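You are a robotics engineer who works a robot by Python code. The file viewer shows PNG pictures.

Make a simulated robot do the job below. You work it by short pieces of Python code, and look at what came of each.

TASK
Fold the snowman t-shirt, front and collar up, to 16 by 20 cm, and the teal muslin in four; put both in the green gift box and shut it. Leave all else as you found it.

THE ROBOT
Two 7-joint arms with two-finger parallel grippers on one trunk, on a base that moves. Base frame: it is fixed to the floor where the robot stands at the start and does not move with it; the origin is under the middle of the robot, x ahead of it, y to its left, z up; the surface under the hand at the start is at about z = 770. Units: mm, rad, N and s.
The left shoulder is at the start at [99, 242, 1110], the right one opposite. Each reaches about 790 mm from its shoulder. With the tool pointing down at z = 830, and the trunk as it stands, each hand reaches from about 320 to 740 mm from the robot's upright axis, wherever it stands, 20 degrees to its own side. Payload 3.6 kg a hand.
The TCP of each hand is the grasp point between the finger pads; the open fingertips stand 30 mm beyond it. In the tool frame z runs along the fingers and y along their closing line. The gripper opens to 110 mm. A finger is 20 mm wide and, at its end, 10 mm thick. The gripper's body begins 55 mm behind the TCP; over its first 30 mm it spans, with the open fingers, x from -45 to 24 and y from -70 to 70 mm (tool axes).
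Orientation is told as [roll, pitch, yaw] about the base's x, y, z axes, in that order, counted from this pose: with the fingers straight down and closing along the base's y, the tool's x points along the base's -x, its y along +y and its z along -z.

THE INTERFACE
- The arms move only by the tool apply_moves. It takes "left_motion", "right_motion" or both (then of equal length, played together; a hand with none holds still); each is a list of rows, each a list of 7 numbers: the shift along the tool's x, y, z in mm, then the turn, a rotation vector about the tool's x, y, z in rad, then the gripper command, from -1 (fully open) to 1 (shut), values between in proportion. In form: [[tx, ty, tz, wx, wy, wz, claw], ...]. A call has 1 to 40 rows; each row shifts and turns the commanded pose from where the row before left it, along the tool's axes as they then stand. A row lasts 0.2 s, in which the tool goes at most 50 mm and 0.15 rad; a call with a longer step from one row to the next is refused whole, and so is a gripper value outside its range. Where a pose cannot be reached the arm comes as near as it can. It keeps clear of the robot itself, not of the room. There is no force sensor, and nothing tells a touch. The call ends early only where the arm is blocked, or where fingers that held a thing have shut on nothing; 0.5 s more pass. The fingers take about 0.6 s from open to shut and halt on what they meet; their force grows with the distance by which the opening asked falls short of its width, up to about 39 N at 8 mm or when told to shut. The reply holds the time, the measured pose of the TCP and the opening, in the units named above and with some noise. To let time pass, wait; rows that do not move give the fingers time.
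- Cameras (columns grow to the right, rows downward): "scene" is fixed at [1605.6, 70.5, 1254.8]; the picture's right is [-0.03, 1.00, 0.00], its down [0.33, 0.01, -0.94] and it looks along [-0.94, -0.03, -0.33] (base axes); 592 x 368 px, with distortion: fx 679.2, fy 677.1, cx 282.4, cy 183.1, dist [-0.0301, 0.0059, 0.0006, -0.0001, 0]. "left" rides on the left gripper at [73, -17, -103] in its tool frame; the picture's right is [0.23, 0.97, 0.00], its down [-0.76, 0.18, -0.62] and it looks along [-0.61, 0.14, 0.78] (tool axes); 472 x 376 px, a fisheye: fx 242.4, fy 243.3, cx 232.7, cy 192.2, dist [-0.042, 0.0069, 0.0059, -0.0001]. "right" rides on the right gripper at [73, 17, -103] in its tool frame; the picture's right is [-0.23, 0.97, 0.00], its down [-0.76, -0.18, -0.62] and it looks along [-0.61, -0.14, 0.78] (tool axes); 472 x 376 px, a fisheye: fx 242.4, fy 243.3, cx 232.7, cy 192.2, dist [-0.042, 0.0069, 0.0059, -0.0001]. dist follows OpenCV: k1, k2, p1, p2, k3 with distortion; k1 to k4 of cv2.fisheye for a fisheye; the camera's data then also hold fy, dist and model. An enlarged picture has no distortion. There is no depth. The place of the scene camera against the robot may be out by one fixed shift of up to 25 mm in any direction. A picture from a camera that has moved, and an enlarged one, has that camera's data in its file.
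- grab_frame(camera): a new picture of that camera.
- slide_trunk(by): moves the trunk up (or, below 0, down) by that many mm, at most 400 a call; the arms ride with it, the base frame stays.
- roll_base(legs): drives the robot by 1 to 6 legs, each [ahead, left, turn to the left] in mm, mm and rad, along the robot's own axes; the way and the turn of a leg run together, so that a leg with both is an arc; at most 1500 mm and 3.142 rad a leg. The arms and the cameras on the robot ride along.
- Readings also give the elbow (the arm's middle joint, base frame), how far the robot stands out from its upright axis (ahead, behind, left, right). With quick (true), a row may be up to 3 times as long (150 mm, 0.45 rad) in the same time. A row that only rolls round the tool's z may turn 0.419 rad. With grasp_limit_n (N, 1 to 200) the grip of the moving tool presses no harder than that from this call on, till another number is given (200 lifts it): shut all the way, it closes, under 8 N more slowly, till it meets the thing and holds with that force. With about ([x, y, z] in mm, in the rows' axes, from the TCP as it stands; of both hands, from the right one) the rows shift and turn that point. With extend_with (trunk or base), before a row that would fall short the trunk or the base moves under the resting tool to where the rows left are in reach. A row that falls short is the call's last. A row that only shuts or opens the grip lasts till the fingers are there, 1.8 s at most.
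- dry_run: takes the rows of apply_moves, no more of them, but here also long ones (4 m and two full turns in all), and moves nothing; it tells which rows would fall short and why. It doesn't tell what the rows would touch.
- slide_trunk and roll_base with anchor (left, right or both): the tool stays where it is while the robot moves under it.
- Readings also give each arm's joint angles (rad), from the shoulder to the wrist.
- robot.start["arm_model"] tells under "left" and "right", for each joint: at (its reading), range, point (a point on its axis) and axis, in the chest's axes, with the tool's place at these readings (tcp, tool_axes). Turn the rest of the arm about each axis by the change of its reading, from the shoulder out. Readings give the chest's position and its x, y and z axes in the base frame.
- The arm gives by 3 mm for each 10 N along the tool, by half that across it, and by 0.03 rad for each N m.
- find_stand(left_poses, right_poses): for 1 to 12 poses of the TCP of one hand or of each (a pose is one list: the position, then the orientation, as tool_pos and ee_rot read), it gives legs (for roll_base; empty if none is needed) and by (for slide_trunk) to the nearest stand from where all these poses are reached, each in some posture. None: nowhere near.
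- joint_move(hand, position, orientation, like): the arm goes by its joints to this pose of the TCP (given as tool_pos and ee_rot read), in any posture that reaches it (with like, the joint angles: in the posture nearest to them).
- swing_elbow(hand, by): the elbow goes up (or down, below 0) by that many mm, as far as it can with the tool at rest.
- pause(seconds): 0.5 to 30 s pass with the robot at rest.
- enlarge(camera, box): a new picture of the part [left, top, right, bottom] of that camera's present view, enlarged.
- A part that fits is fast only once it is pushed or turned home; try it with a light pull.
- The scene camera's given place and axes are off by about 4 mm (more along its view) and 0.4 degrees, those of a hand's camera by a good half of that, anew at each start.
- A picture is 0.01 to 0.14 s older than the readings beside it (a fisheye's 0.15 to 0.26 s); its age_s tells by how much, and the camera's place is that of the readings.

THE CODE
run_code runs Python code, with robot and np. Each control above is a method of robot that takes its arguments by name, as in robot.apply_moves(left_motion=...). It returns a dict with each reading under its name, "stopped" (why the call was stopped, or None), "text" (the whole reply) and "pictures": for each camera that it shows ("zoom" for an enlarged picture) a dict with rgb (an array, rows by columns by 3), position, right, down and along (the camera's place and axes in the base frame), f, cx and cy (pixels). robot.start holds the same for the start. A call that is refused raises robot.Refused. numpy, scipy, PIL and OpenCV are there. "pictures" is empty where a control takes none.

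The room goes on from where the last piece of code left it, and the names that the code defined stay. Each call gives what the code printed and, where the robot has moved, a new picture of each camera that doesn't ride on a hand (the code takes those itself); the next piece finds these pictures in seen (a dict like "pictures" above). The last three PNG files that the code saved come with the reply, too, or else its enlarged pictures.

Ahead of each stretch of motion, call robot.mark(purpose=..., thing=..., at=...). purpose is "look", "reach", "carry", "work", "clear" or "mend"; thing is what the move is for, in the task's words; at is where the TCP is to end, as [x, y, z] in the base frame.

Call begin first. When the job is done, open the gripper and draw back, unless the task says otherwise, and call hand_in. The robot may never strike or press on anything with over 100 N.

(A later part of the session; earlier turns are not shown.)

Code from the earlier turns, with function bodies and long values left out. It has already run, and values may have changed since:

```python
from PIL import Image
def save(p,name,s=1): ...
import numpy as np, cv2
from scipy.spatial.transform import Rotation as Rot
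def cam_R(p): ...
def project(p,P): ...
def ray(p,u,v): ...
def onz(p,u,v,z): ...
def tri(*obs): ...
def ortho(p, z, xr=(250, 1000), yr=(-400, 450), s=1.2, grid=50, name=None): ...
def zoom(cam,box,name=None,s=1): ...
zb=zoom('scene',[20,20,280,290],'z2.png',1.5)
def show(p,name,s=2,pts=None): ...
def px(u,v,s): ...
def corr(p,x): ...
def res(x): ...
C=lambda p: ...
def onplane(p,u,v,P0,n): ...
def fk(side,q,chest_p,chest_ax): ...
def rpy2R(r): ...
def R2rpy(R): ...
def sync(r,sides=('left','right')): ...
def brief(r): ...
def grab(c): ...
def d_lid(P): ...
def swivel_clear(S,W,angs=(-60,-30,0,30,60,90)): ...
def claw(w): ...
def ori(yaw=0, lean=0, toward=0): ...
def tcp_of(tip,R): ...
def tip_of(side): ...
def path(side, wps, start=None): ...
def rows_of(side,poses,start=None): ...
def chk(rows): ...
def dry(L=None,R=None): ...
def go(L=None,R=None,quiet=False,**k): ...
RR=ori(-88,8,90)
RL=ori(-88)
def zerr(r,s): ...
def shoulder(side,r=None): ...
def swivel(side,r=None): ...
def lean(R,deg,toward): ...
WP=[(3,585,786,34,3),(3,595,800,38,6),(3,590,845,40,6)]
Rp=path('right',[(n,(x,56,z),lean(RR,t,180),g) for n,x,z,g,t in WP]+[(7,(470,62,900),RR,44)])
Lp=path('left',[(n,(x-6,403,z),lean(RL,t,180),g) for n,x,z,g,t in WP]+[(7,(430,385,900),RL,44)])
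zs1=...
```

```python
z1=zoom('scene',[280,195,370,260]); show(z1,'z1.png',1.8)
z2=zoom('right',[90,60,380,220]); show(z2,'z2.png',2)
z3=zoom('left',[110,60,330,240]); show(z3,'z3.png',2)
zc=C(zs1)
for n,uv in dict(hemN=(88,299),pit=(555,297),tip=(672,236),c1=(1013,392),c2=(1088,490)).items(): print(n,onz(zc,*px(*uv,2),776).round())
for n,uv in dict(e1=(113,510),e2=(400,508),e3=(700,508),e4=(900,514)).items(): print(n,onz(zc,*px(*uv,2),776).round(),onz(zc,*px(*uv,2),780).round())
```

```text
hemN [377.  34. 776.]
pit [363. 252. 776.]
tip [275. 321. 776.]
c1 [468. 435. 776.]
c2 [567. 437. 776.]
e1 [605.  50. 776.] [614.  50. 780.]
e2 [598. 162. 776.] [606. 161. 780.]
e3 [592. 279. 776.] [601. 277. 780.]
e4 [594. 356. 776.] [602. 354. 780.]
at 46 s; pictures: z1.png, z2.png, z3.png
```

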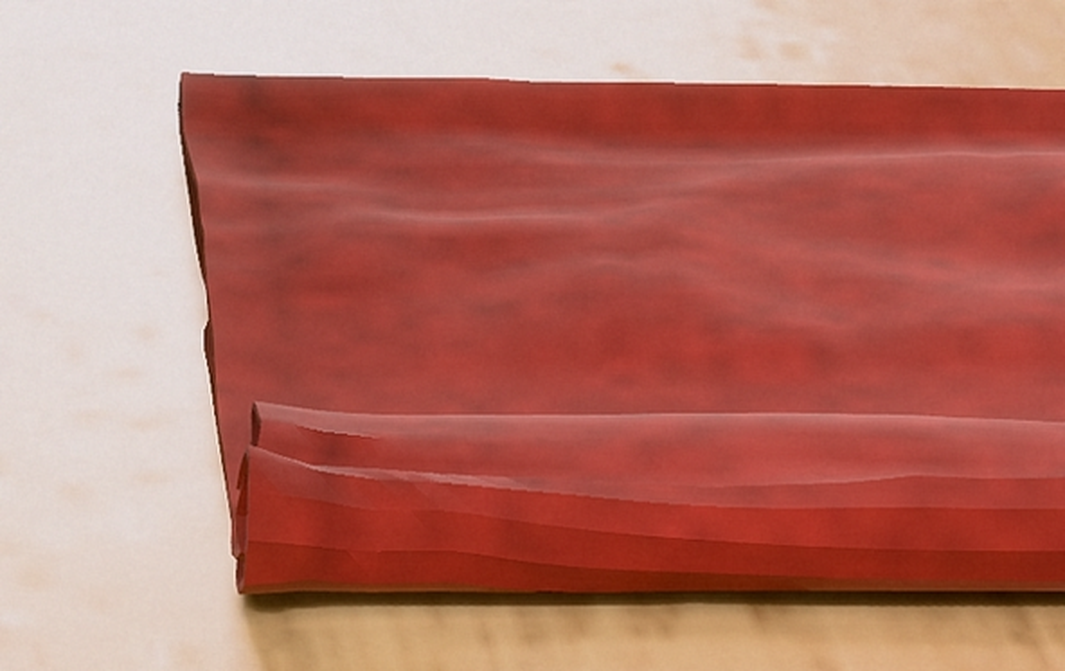

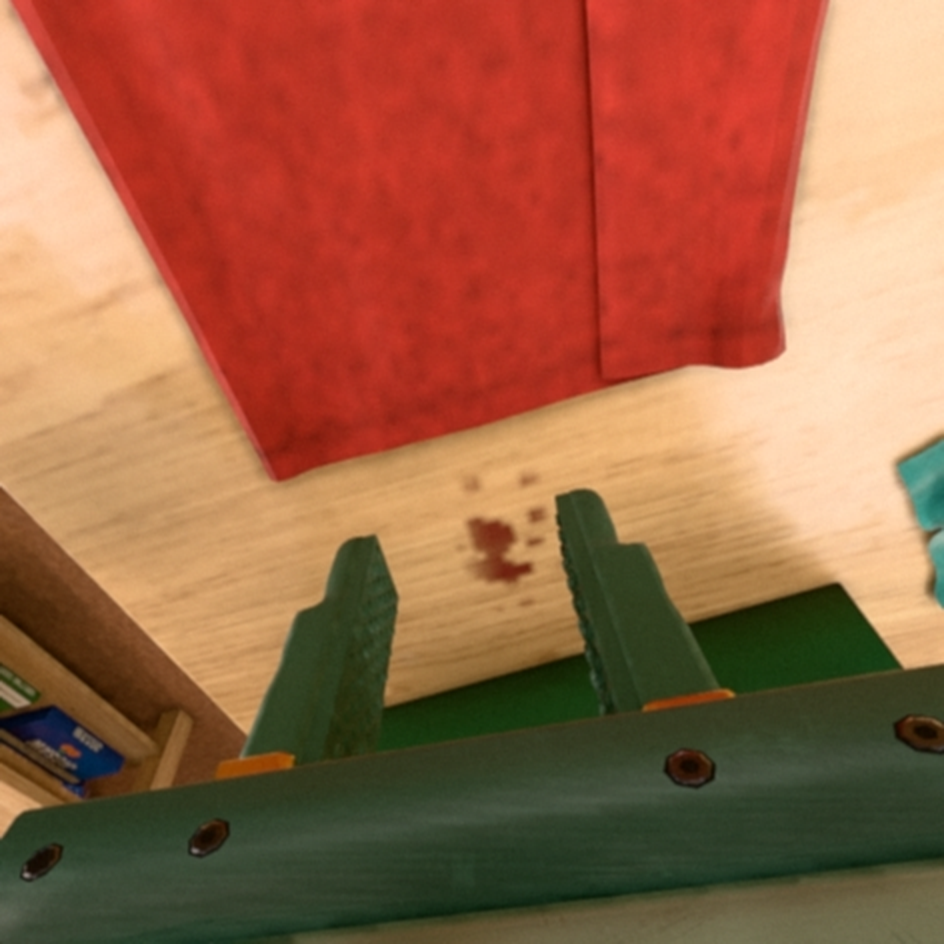

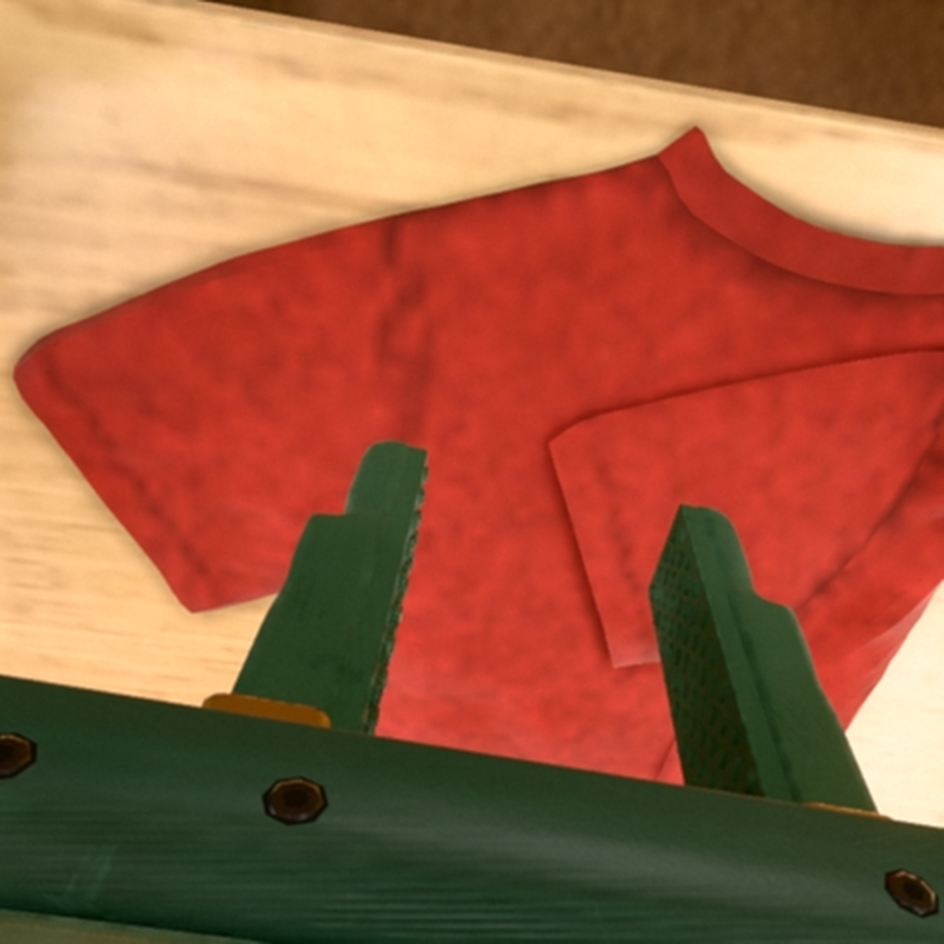

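```python
RA=ori(-85)
Rp=path('right',[(6,(399,44,800),RA,28),(4,(398,43,771.3),RA,28)]); Lp=path('left',[(6,(316,332,800),RA,28),(4,(313,331,772.5),RA,28)])
if dry(Lp,Rp):
    robot.mark(purpose='reach',thing='snowman t-shirt',at=[398,43,801])
    r=go(Lp,Rp); print(swivel('right'))
    a=zoom('right',[130,60,330,240]); b=zoom('left',[130,60,330,240])
    show(a,'z1.png',1.3); show(b,'z2.png',1.3)
```

```text
L (np.float64(38.7), np.float64(0.009), 10)
R (np.float64(28.7), np.float64(0.025), 10)
every row is in reach
t 48.1 stopped None base [-77.4, 402.2, -0.109] chest [13.6, 410.3, 1117.2]
  left [310.7, 329.9, 803.8] [0.0, -0.002, -1.484] open 28.4 elbow [347.0, 596.0, 1034.1] err [-2.3 -1.1  1.3]
     q [1.56, 0.091, -1.723, 1.791, 1.85, -1.778, 0.913]
  right [396.6, 42.7, 803.6] [0.004, 0.002, -1.485] open 27.5 elbow [143.0, -120.9, 1058.1] err [-1.4 -0.3  2.3]
     q [1.51, 1.026, -1.583, 1.763, -2.229, 1.581, -1.477]
(2, 79)
at 48 s; pictures: scene, z1.png, z2.png
```

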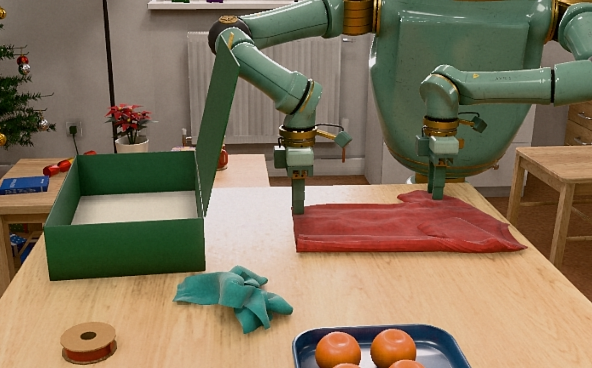

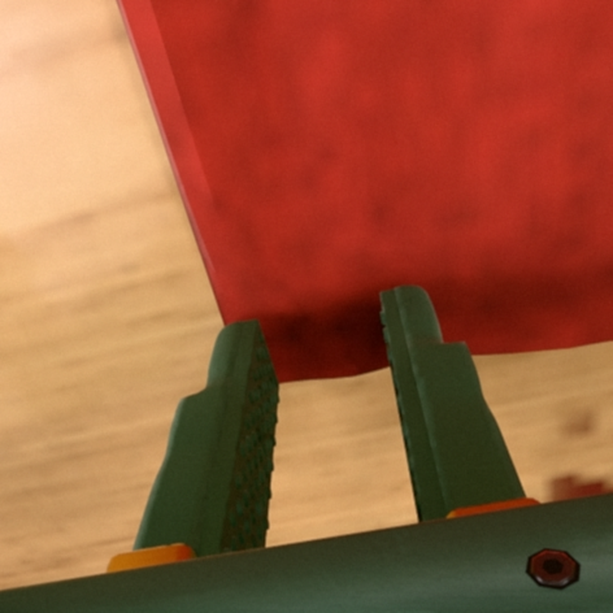

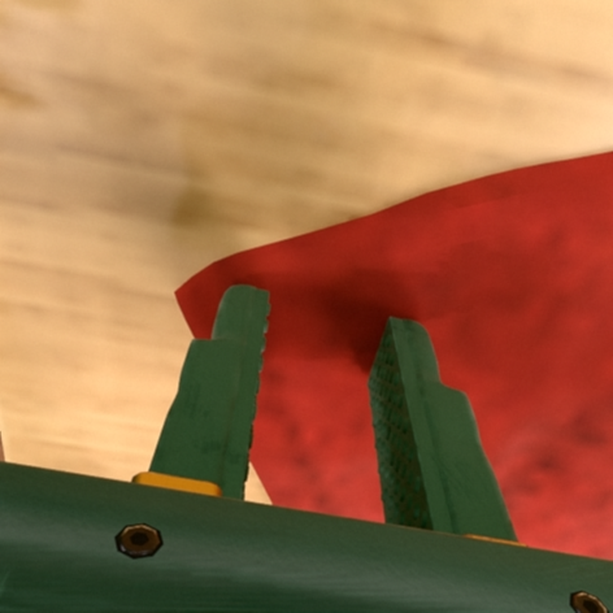

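```python
robot.mark(purpose='work',thing='snowman t-shirt',at=[500,55,825])
r=go(path('left',[(7,(324,332,772.5),None,0),(3,None,None,0)]),path('right',[(7,(409,44,771.3),None,0),(3,None,None,0)]))
if min(r['left_opening'],r['right_opening'])>2:
    r=go(path('left',[(2,(330,333,790),None,0),(6,(405,342,856),None,0)]),path('right',[(2,(413,45,785),None,0),(6,(447,48,814),lean(RA,8,5),0)]))
a=zoom('right',[110,40,350,240]); b=zoom('left',[110,40,350,240])
show(a,'z1.png',1.3); show(b,'z2.png',1.3); zs1=zoom('scene',[270,150,550,280]); show(zs1,'z3.png',2)
```

```text
t 50.7 stopped None base [-77.4, 402.2, -0.109] chest [13.5, 410.3, 1117.0]
  left [320.9, 330.4, 803.7] [-0.002, -0.002, -1.48] open 1.6 elbow [348.1, 598.2, 1033.9] err [-3.1 -1.6  1.2]
     q [1.56, 0.098, -1.714, 1.763, 1.855, -1.777, 0.878]
  right [407.2, 44.3, 803.6] [0.005, -0.005, -1.482] open 2.2 elbow [151.9, -116.1, 1056.9] err [-1.8  0.3  2.3]
     q [1.518, 0.995, -1.585, 1.723, -2.231, 1.588, -1.491]
at 51 s; pictures: scene, z1.png, z2.png, z3.png
```

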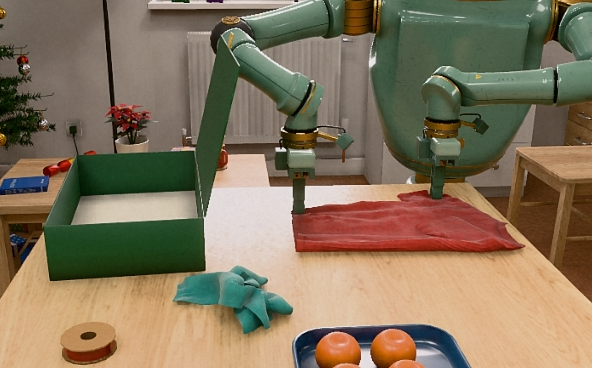

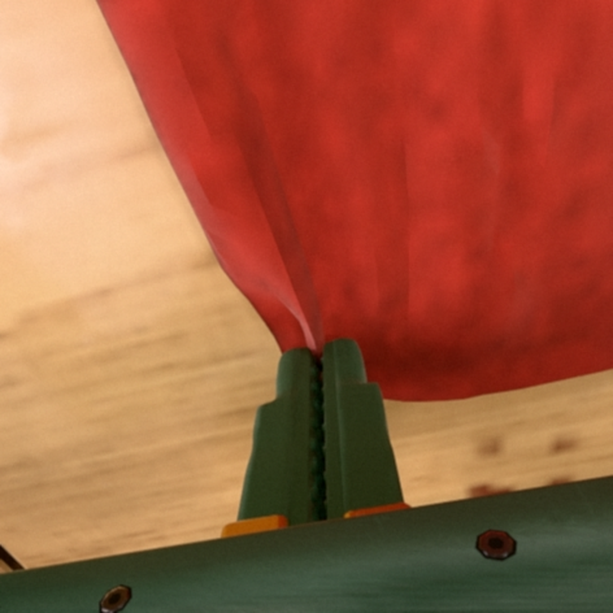

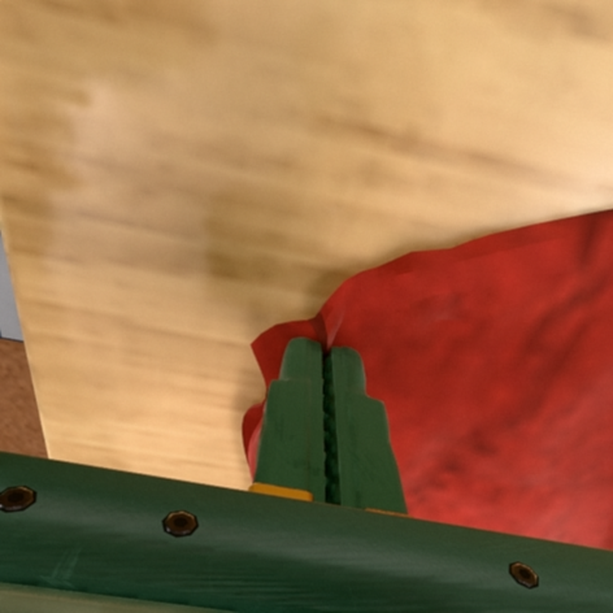

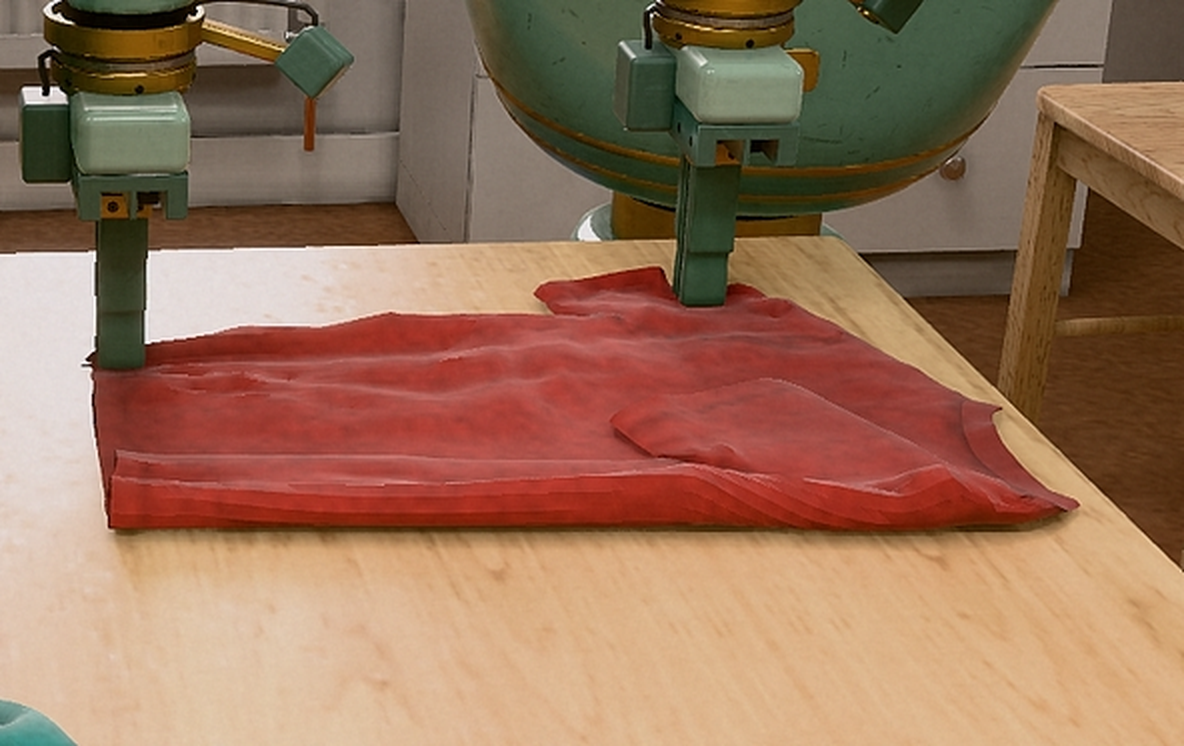

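```python
r=go(path('left',[(4,(340,334,802),None,0)]),path('right',[(4,(420,45,795),None,0)]))
a=zoom('right',[110,40,350,240]); b=zoom('left',[110,40,350,240])
show(a,'z1.png',1.3); show(b,'z2.png',1.3); zs1=zoom('scene',[270,150,550,280]); show(zs1,'z3.png',2)
```

```text
t 52.7 stopped None base [-77.4, 402.2, -0.109] chest [14.4, 409.7, 1116.8]
  left [337.3, 333.2, 831.4] [-0.002, 0.0, -1.478] open 1.6 elbow [353.2, 601.9, 1054.9] err [-2.7 -0.8 -0.6]
     q [1.628, 0.113, -1.682, 1.756, 1.939, -1.801, 0.855]
  right [419.3, 44.5, 823.7] [0.003, -0.004, -1.482] open 2.2 elbow [159.0, -113.1, 1066.1] err [-0.7 -0.5 -1.3]
     q [1.569, 0.979, -1.581, 1.696, -2.211, 1.641, -1.529]
at 53 s; pictures: scene, z1.png, z2.png, z3.png
```

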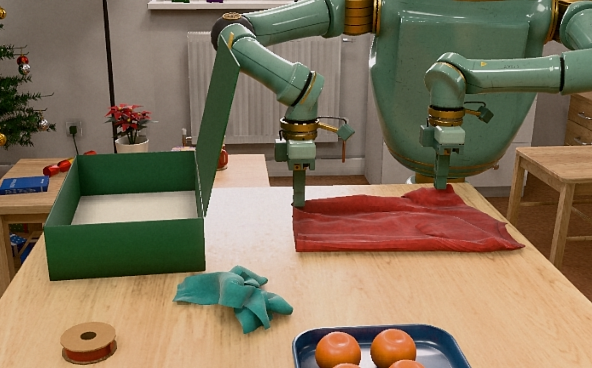

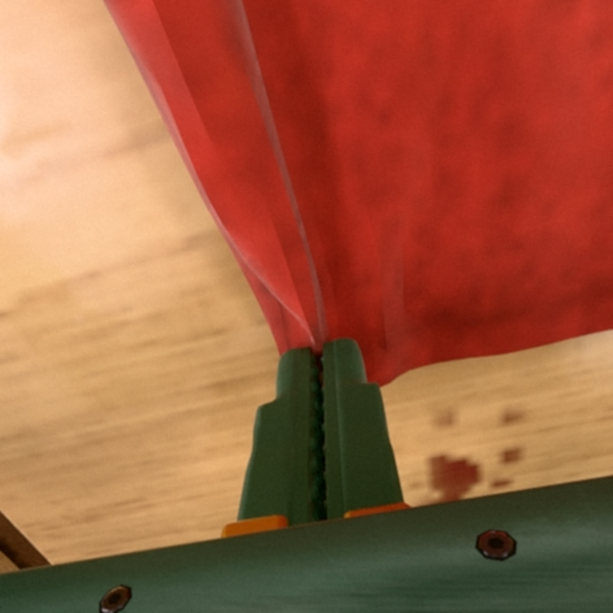

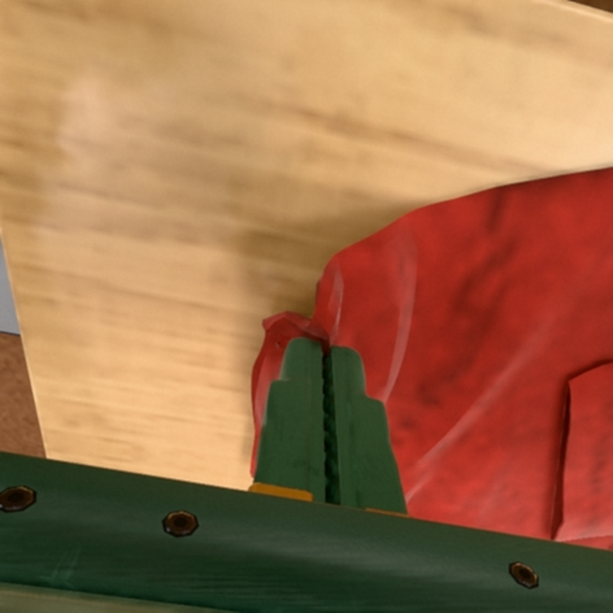

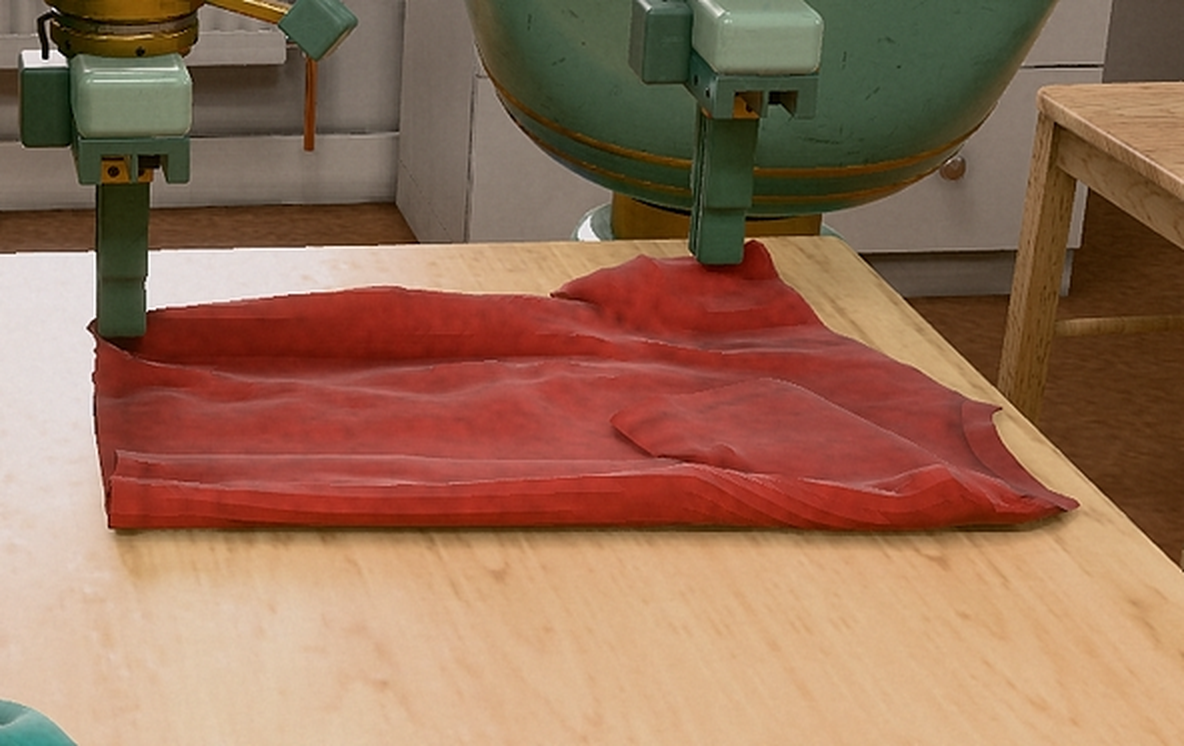

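```python
Rp=path('right',[(6,(458,49,820),lean(RA,9,5),0),(7,(503,54,799),lean(RA,18,5),0)]); Lp=path('left',[(6,(425,345,864),lean(RA,5,5),0),(7,(524,356,800),lean(RA,9,5),0)])
if dry(Lp,Rp):
    r=go(Lp,Rp); print(swivel('right'))
    a=zoom('right',[60,0,400,240]); b=zoom('left',[60,0,400,240])
    show(a,'z1.png',1.5); show(b,'z2.png',1.5); zs1=zoom('scene',[270,150,550,280]); show(zs1,'z3.png',2)
```

```text
L (np.float64(23.3), np.float64(0.015), 13)
R (np.float64(10.0), np.float64(0.026), 13)
every row is in reach
t 56.5 stopped None base [-77.4, 402.2, -0.109] chest [14.5, 409.9, 1116.8]
  left [526.3, 356.1, 828.9] [-0.152, 0.005, -1.483] open 1.6 elbow [341.8, 548.1, 1051.1] err [-2.4 -0.3 -0.7]
     q [1.593, -0.063, -1.491, 0.735, 2.093, -1.92, 0.04]
  right [511.7, 54.3, 826.4] [-0.318, 0.004, -1.48] open 2.2 elbow [276.1, 21.0, 1070.1] err [-0.5 -0.5 -1.1]
     q [1.679, 0.403, -1.775, 0.693, -2.063, 2.0, -2.154]
(8, 124)
at 57 s; pictures: scene, z1.png, z2.png, z3.png
```

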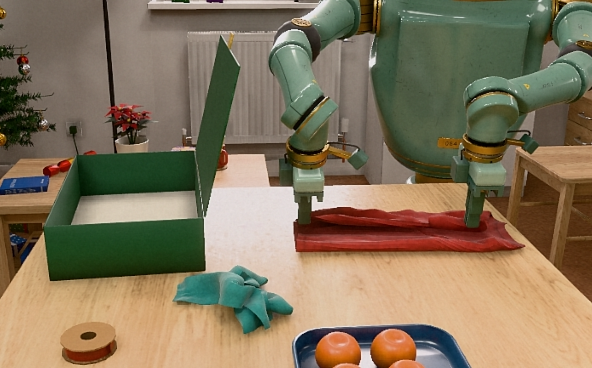

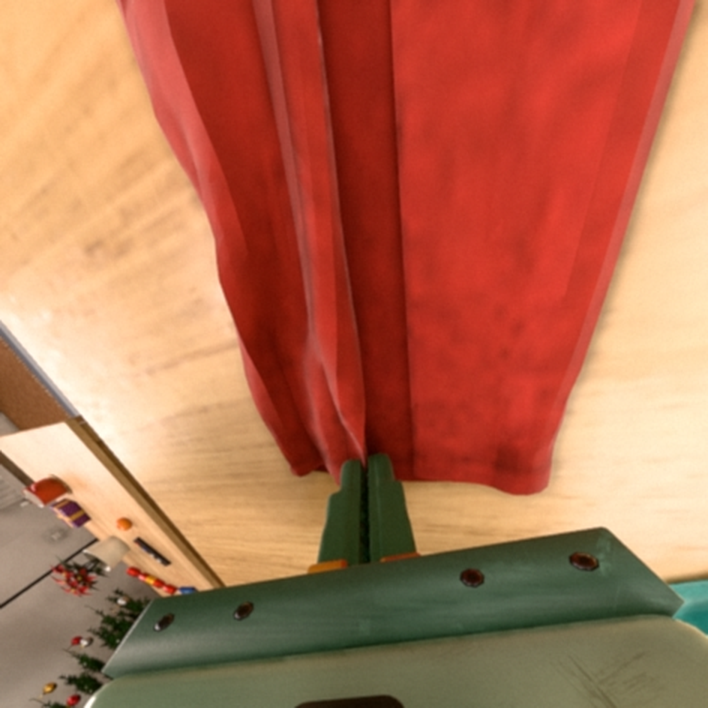

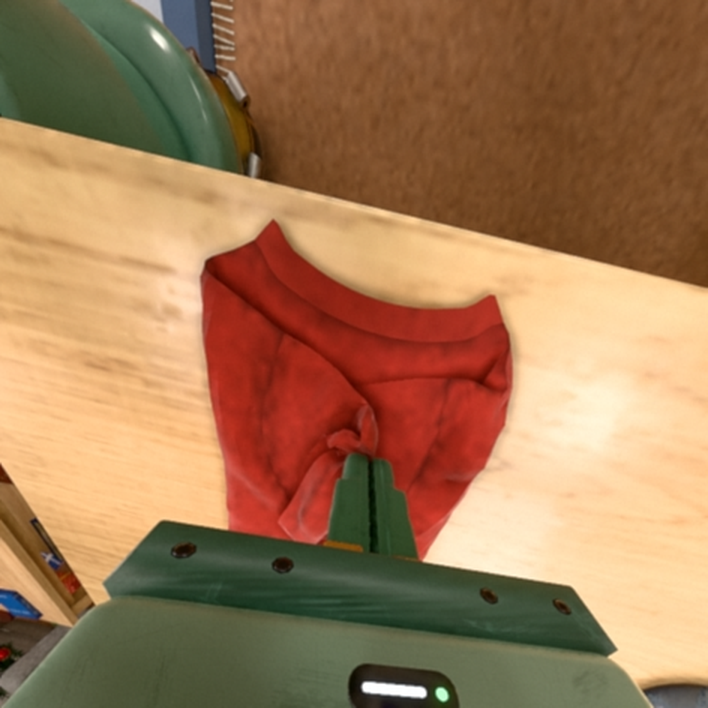

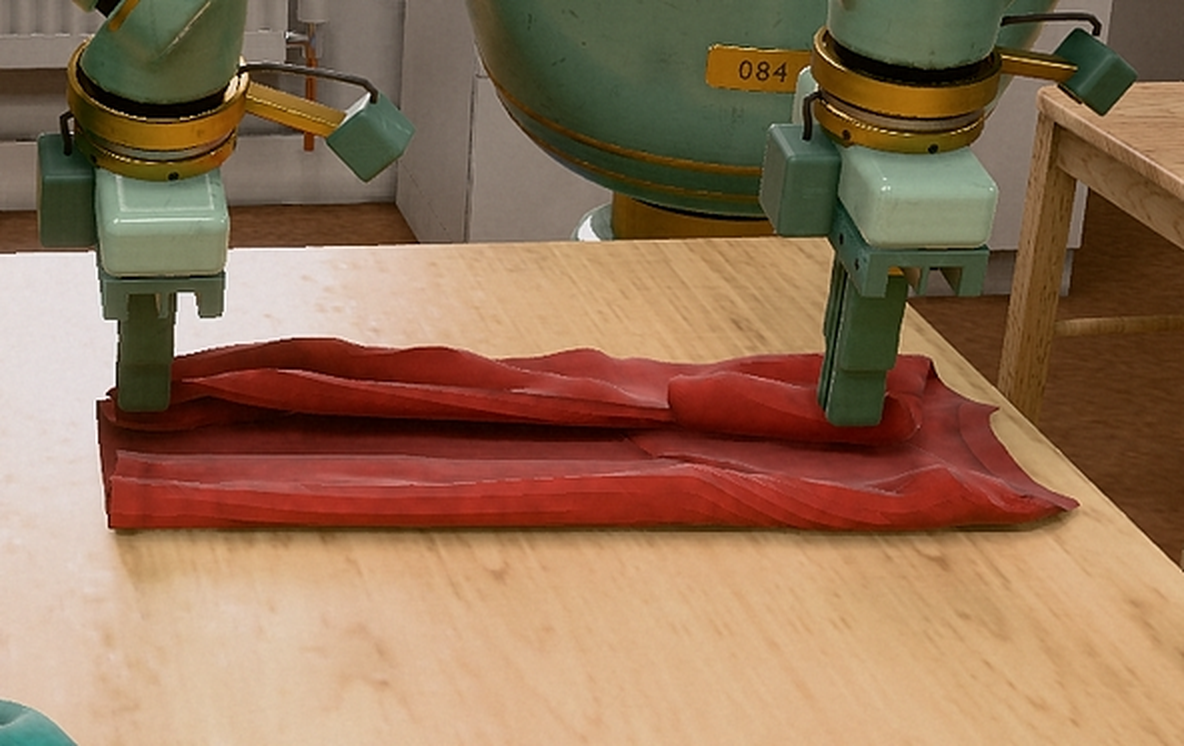

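```python
ortho(a,784,(380,640),(0,260),3.2,grid=20,name='o1.png'); ortho(b,784,(380,640),(220,480),3.2,grid=20,name='o2.png')
show(zoom('right',[170,120,300,230]),'z3.png',1.8)
print(a['position'],b['position'])
```

```text
[552.9 130.8 918.8] [518.1 428.8 932.4]
at 57 s; pictures: o1.png, o2.png, z3.png
```

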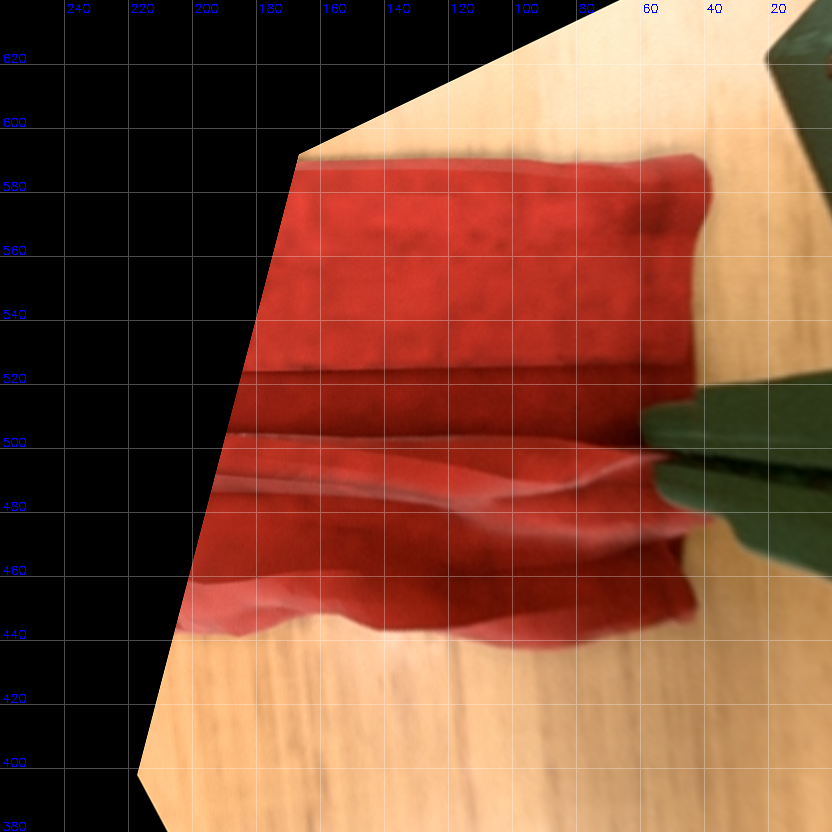

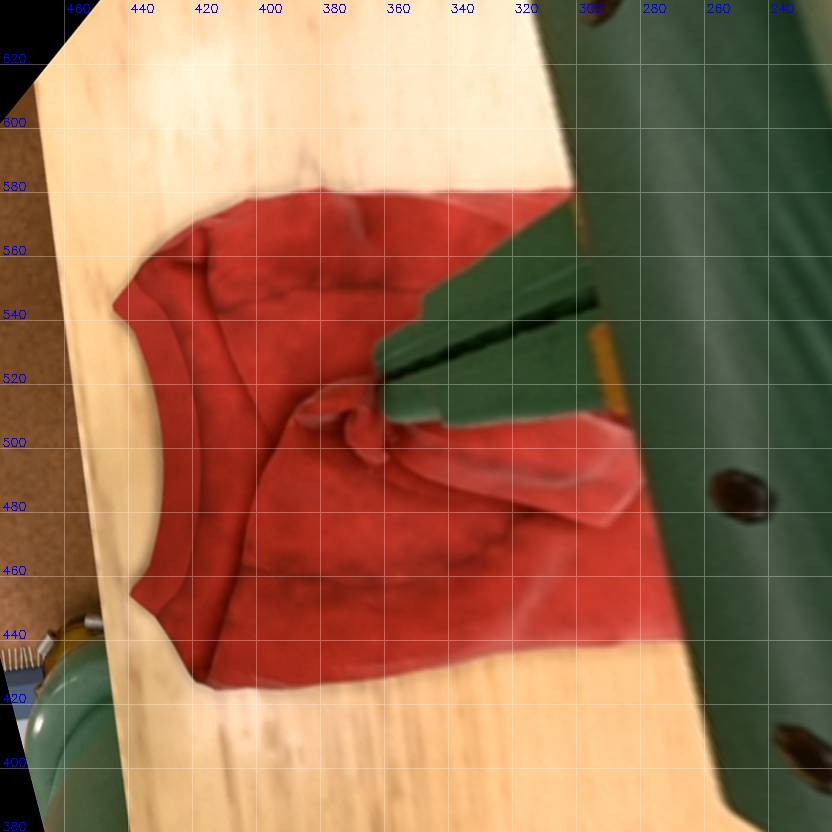

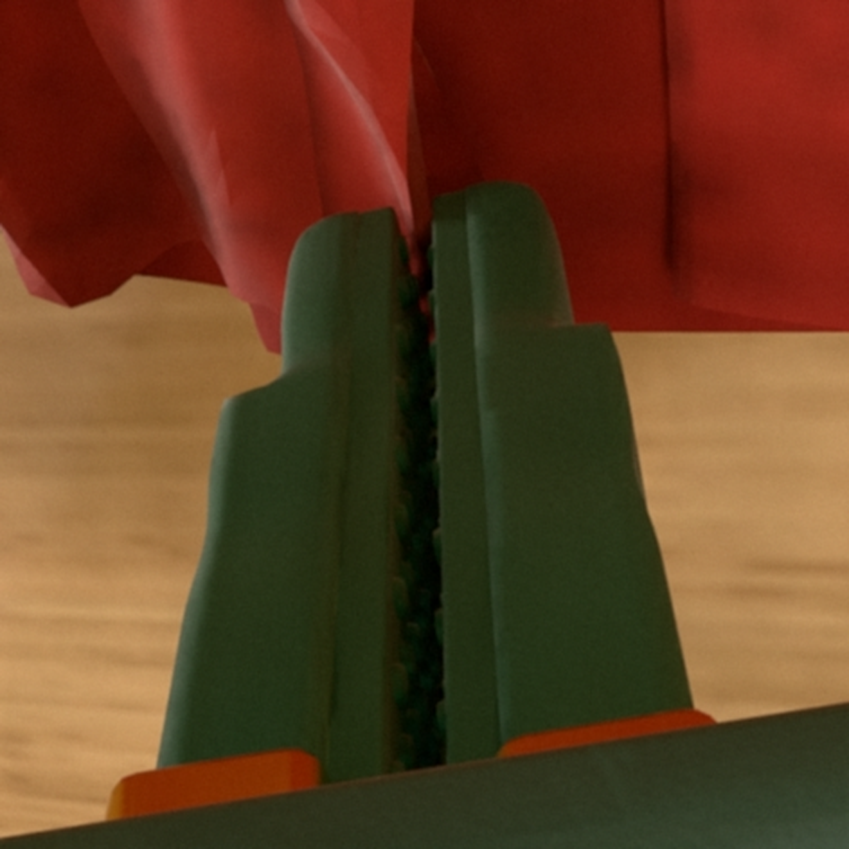

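```python
Rp=path('right',[(3,(518,55,800),lean(RA,13,5),22),(4,(548,57,818),lean(RA,4,5),26),(3,(548,60,860),ori(-72),34),(8,(522,66,890),ori(-5),50)])
Lp=path('left',[(3,(538,357,800),lean(RA,5,5),22),(4,(562,359,818),RA,26),(3,(555,370,860),RA,34),(8,(470,480,915),RA,50)])
if dry(Lp,Rp):
    robot.mark(purpose='clear',thing='snowman t-shirt',at=[522,66,920])
    r=go(Lp,Rp); print(swivel('right'))
    a=zoom('right',[60,0,472,260]); b=zoom('left',[60,0,400,240])
    ortho(a,782,(380,640),(0,480),2.2,grid=20,name='o1.png'); ortho(b,782,(380,640),(0,480),2.2,grid=20,name='o2.png'); zs1=zoom('scene',[270,160,550,280]); show(zs1,'z3.png',2)
```

```text
L (np.float64(26.0), np.float64(0.023), 18)
R (np.float64(17.3), np.float64(0.146), 18)
right hand would fall short: row 18 (row 18: joint 7 at its end (1 is at the shoulder); short by 4.0 mm and 0.122 rad; another posture of the arm reaches the last pose; with extend_with the robot looks for a place from which the rows are in reach)
at 57 s; pictures: scene
```

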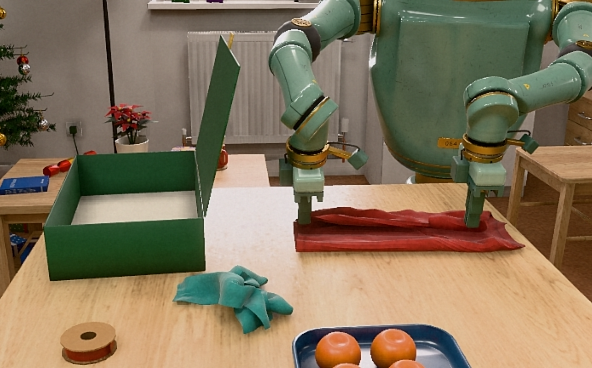

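```python
Rp=path('right',[(3,(518,55,800),lean(RA,13,5),22),(4,(548,57,818),lean(RA,4,5),26),(3,(548,60,860),ori(-103),34),(9,(522,66,880),ori(-178),50)])
Lp=path('left',[(3,(538,357,800),lean(RA,5,5),22),(4,(562,359,818),RA,26),(3,(555,370,860),RA,34),(9,(470,500,930),RA,50)])
if dry(Lp,Rp):
    robot.mark(purpose='clear',thing='snowman t-shirt',at=[522,66,910])
    r=go(Lp,Rp); print(swivel('right'))
    a=zoom('right',[0,0,400,280]); b=zoom('left',[60,0,400,240])
    ortho(a,782,(380,640),(0,480),2.2,grid=20,name='o1.png'); ortho(b,782,(380,640),(0,480),2.2,grid=20,name='o2.png'); zs1=zoom('scene',[270,160,550,280]); show(zs1,'z3.png',2)
```

```text
L (np.float64(26.3), np.float64(0.023), 19)
R (np.float64(17.8), np.float64(0.145), 19)
every row is in reach
t 61.6 stopped None base [-77.4, 402.2, -0.109] chest [14.6, 409.7, 1116.4]
  left [467.2, 498.9, 959.1] [0.005, 0.002, -1.485] open 49.7 elbow [337.0, 744.0, 1129.2] err [-2.8 -1.1 -0.9]
     q [1.855, 0.576, -1.513, 1.726, 2.302, -2.049, 0.466]
  right [521.1, 65.4, 909.7] [0.002, 0.004, -3.109] open 51.3 elbow [234.0, -51.0, 1088.1] err [-0.9 -0.6 -0.3]
     q [1.695, 0.674, -1.435, 1.236, -2.295, 1.944, -0.22]
(-6, 73)
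at 62 s; pictures: scene, o1.png, o2.png, z3.png
```

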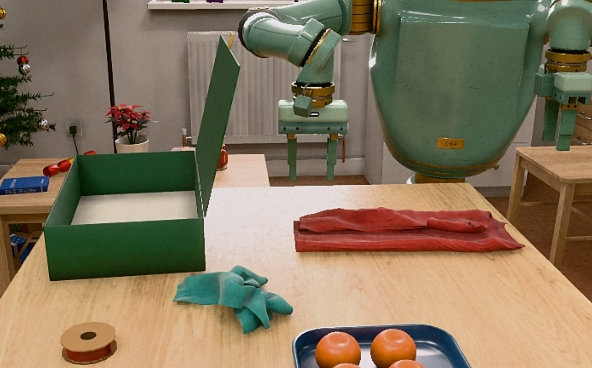

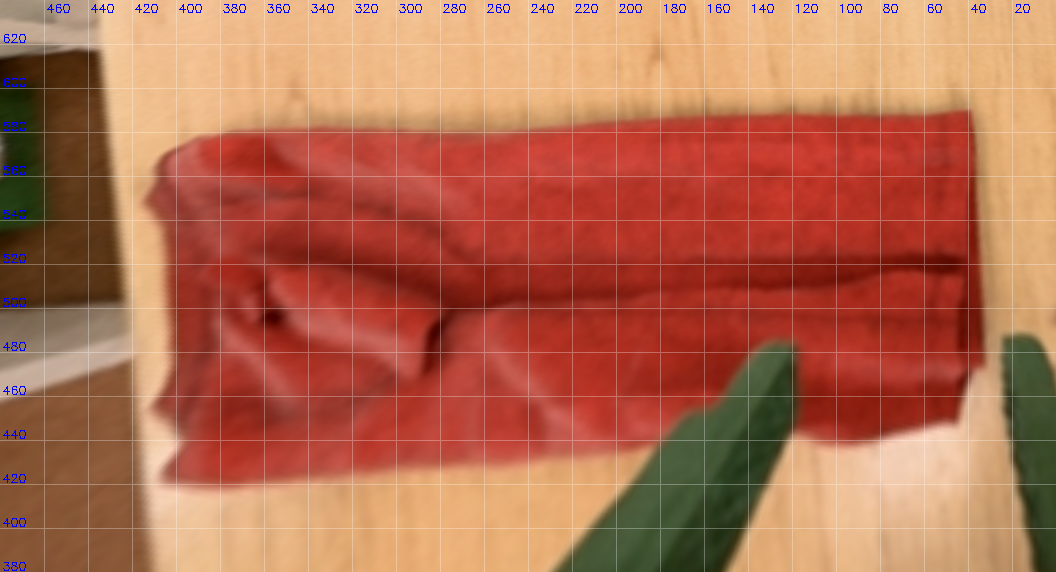

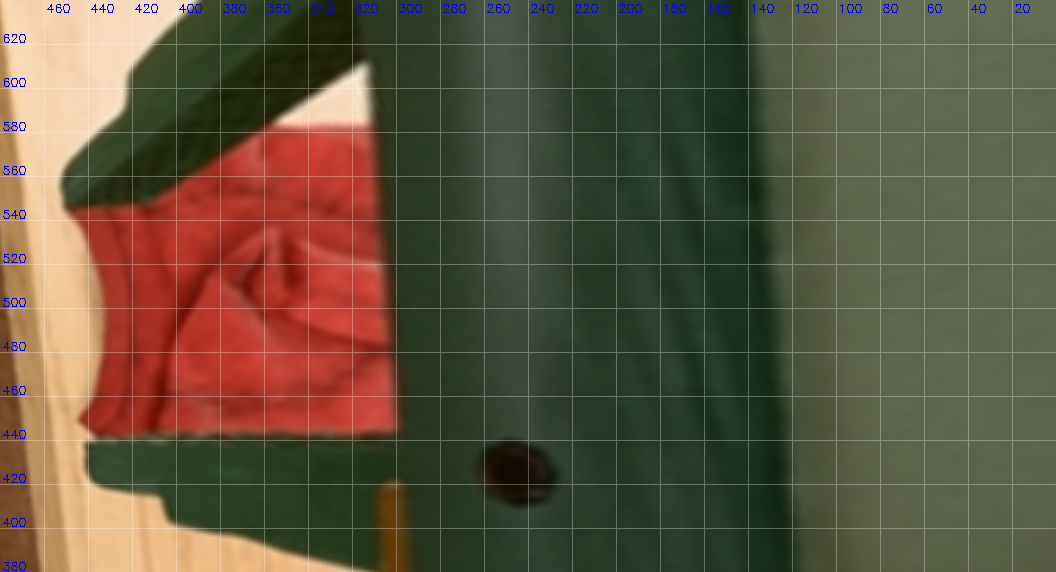

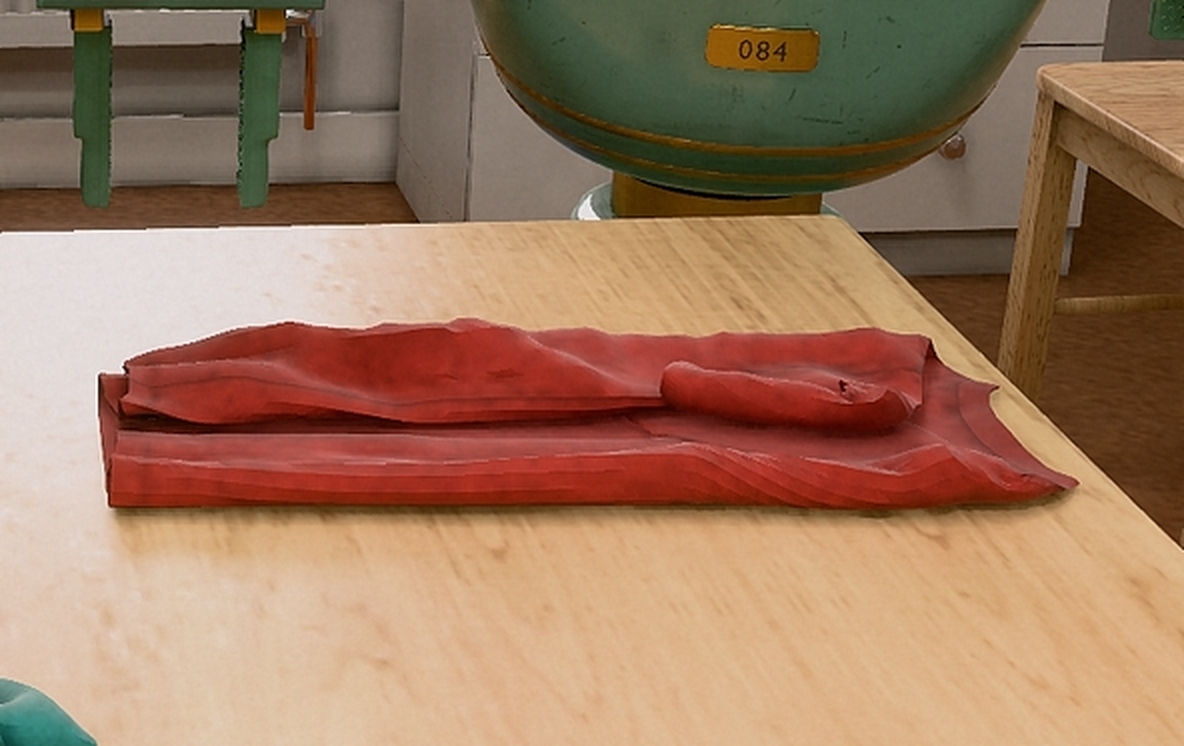

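```python
show(zoom('scene',[410,195,510,255]),'z1.png',2)
show(zoom('left',[170,130,300,260]),'z2.png',1.8)
show(zoom('right',[20,60,290,260]),'z3.png',2)
```

```text
at 62 s; pictures: z1.png, z2.png, z3.png
```

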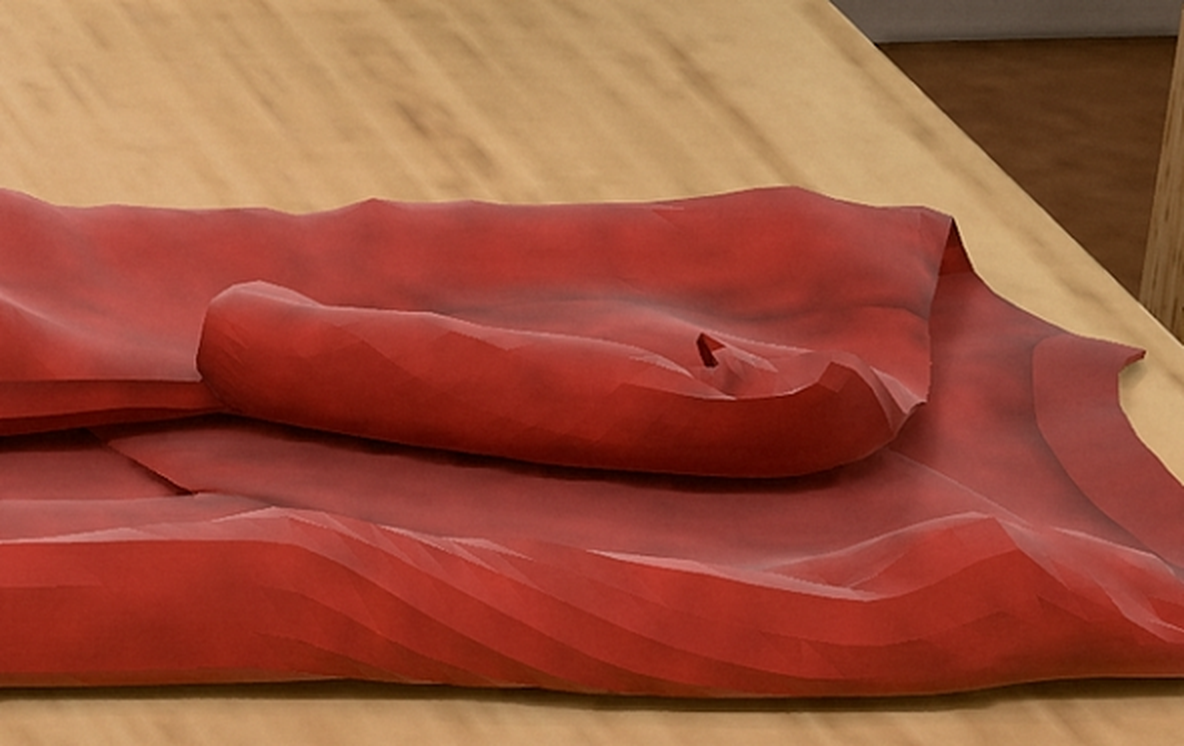

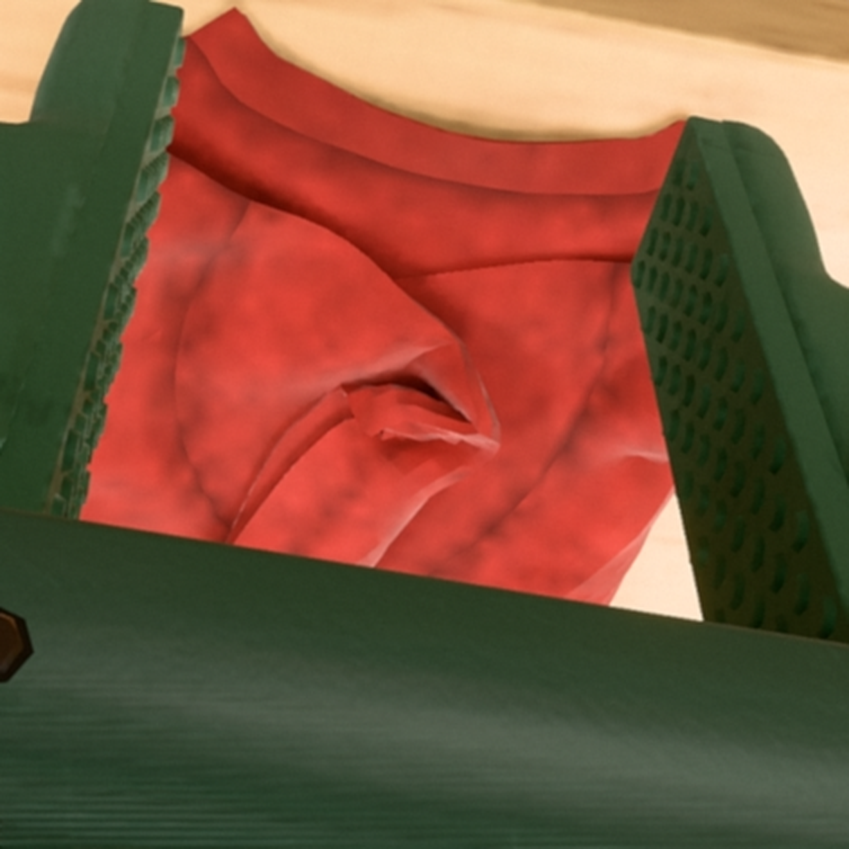

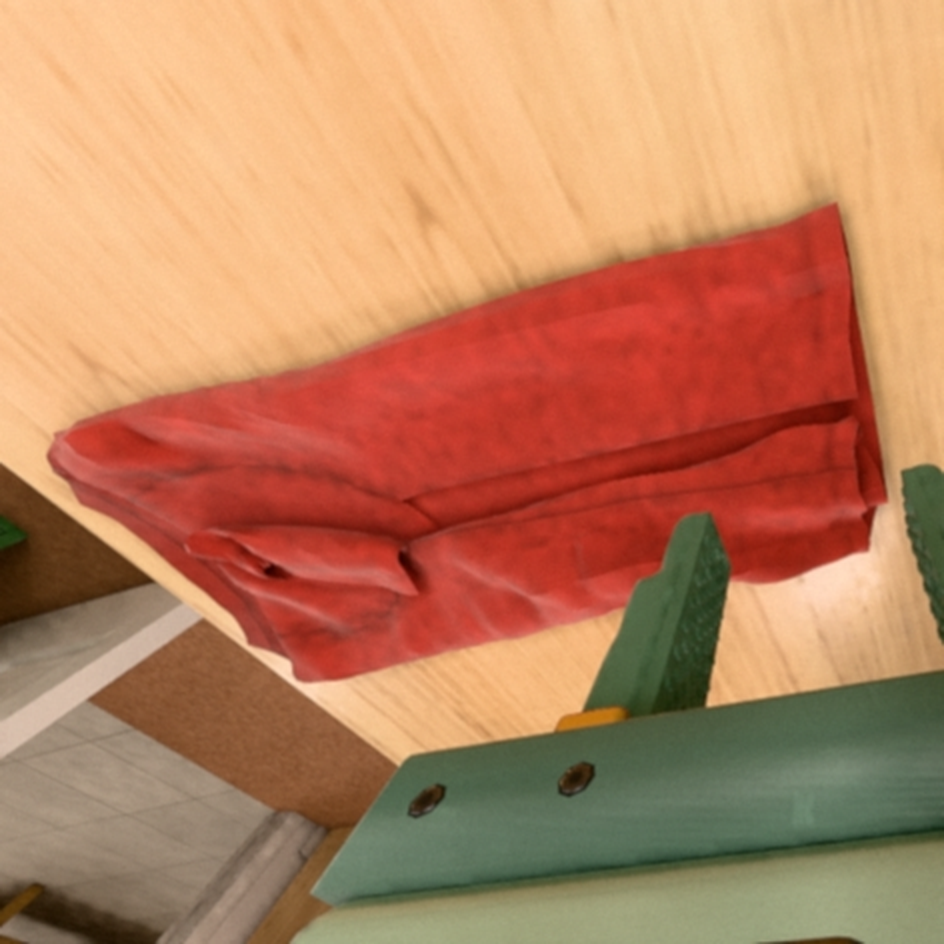

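```python
robot.mark(purpose='reach',thing='snowman t-shirt',at=[521,78,806])
r=robot.roll_base(legs=[[25,15,0.28]],anchor='right'); brief(r); sync(r); print(swivel('right'))
RH=ori(-178)
Rp=path('right',[(5,(520,75,812),RH,48),(4,(520,76,775.5),RH,48)])
fold=[(7,(519,96,775.5),RH,0),(3,(519,100,792),RH,0),(8,(513,215,915),lean(RH,15,92),0),(10,(506,368,815),lean(RH,50,92),0),(5,(504,415,815),lean(RH,35,92),30)]
dry(None,Rp+path('right',fold,start=Rp[-1])[:31])
a=zoom('right',[0,0,400,280]); ortho(a,782,(400,620),(0,260),3.2,grid=20,name='o1.png')
```

```text
t 68.0 stopped None base [-54.4, 415.1, 0.174] chest [45.6, 425.9, 1114.7]
  left [443.3, 660.6, 958.9] [0.0, 0.005, -1.201] open 49.7 elbow [233.1, 881.1, 1124.9] err [-26.7 160.6  -1.1]
     q [1.845, 0.654, -1.494, 1.782, 2.302, -2.04, 0.44]
  right [523.1, 66.0, 908.1] [0.0, 0.002, -3.098] open 51.3 elbow [249.2, -72.0, 1097.2] err [ 1.1  0.  -1.9]
     q [1.639, 1.283, -1.389, 1.726, -2.258, 1.948, -0.066]
(-2, 50)
R (np.float64(27.7), np.float64(0.061), 40)
every row is in reach
at 68 s; pictures: scene, o1.png
```

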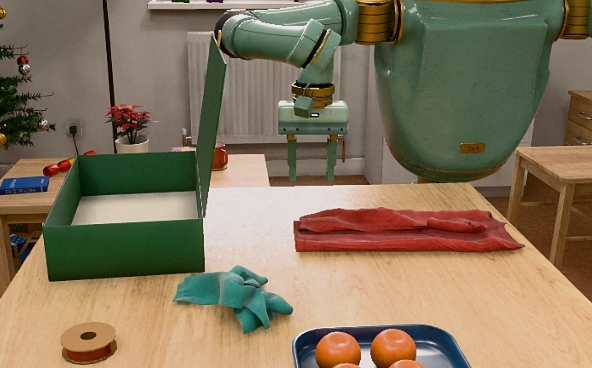

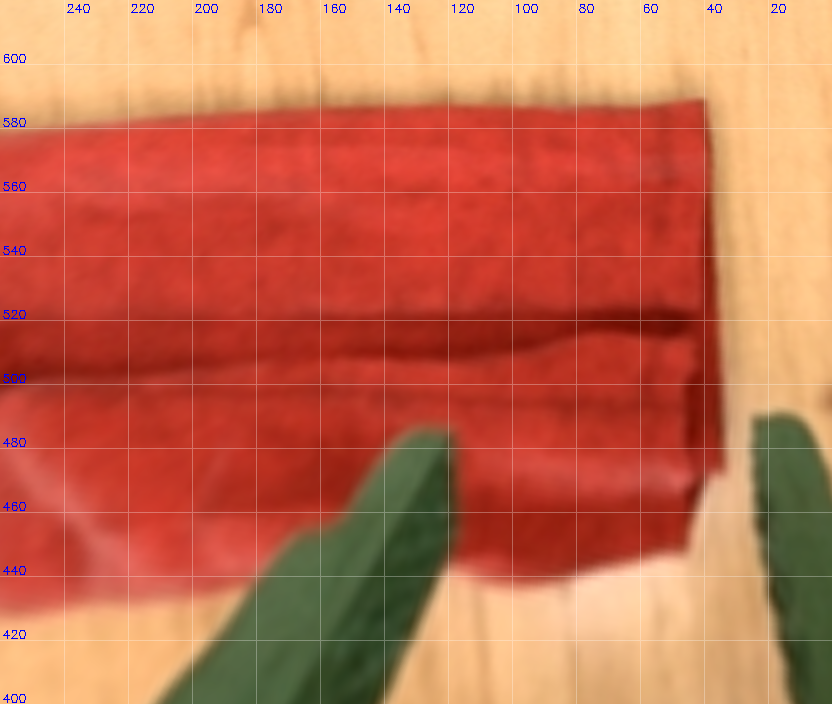

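```python
z=zoom('scene',[170,0,320,110]); show(z,'z1.png',1.8)
zb2=zoom('scene',[20,20,280,290]); 
im=(0.5*zb['rgb'].astype(float)+0.5*zb2['rgb']).astype(np.uint8); Image.fromarray(im).resize((1184,746),Image.LANCZOS).save('z2.png')
print(robot.dry_run.__doc__)
```

```text
None
at 68 s; pictures: z1.png, z2.png
```

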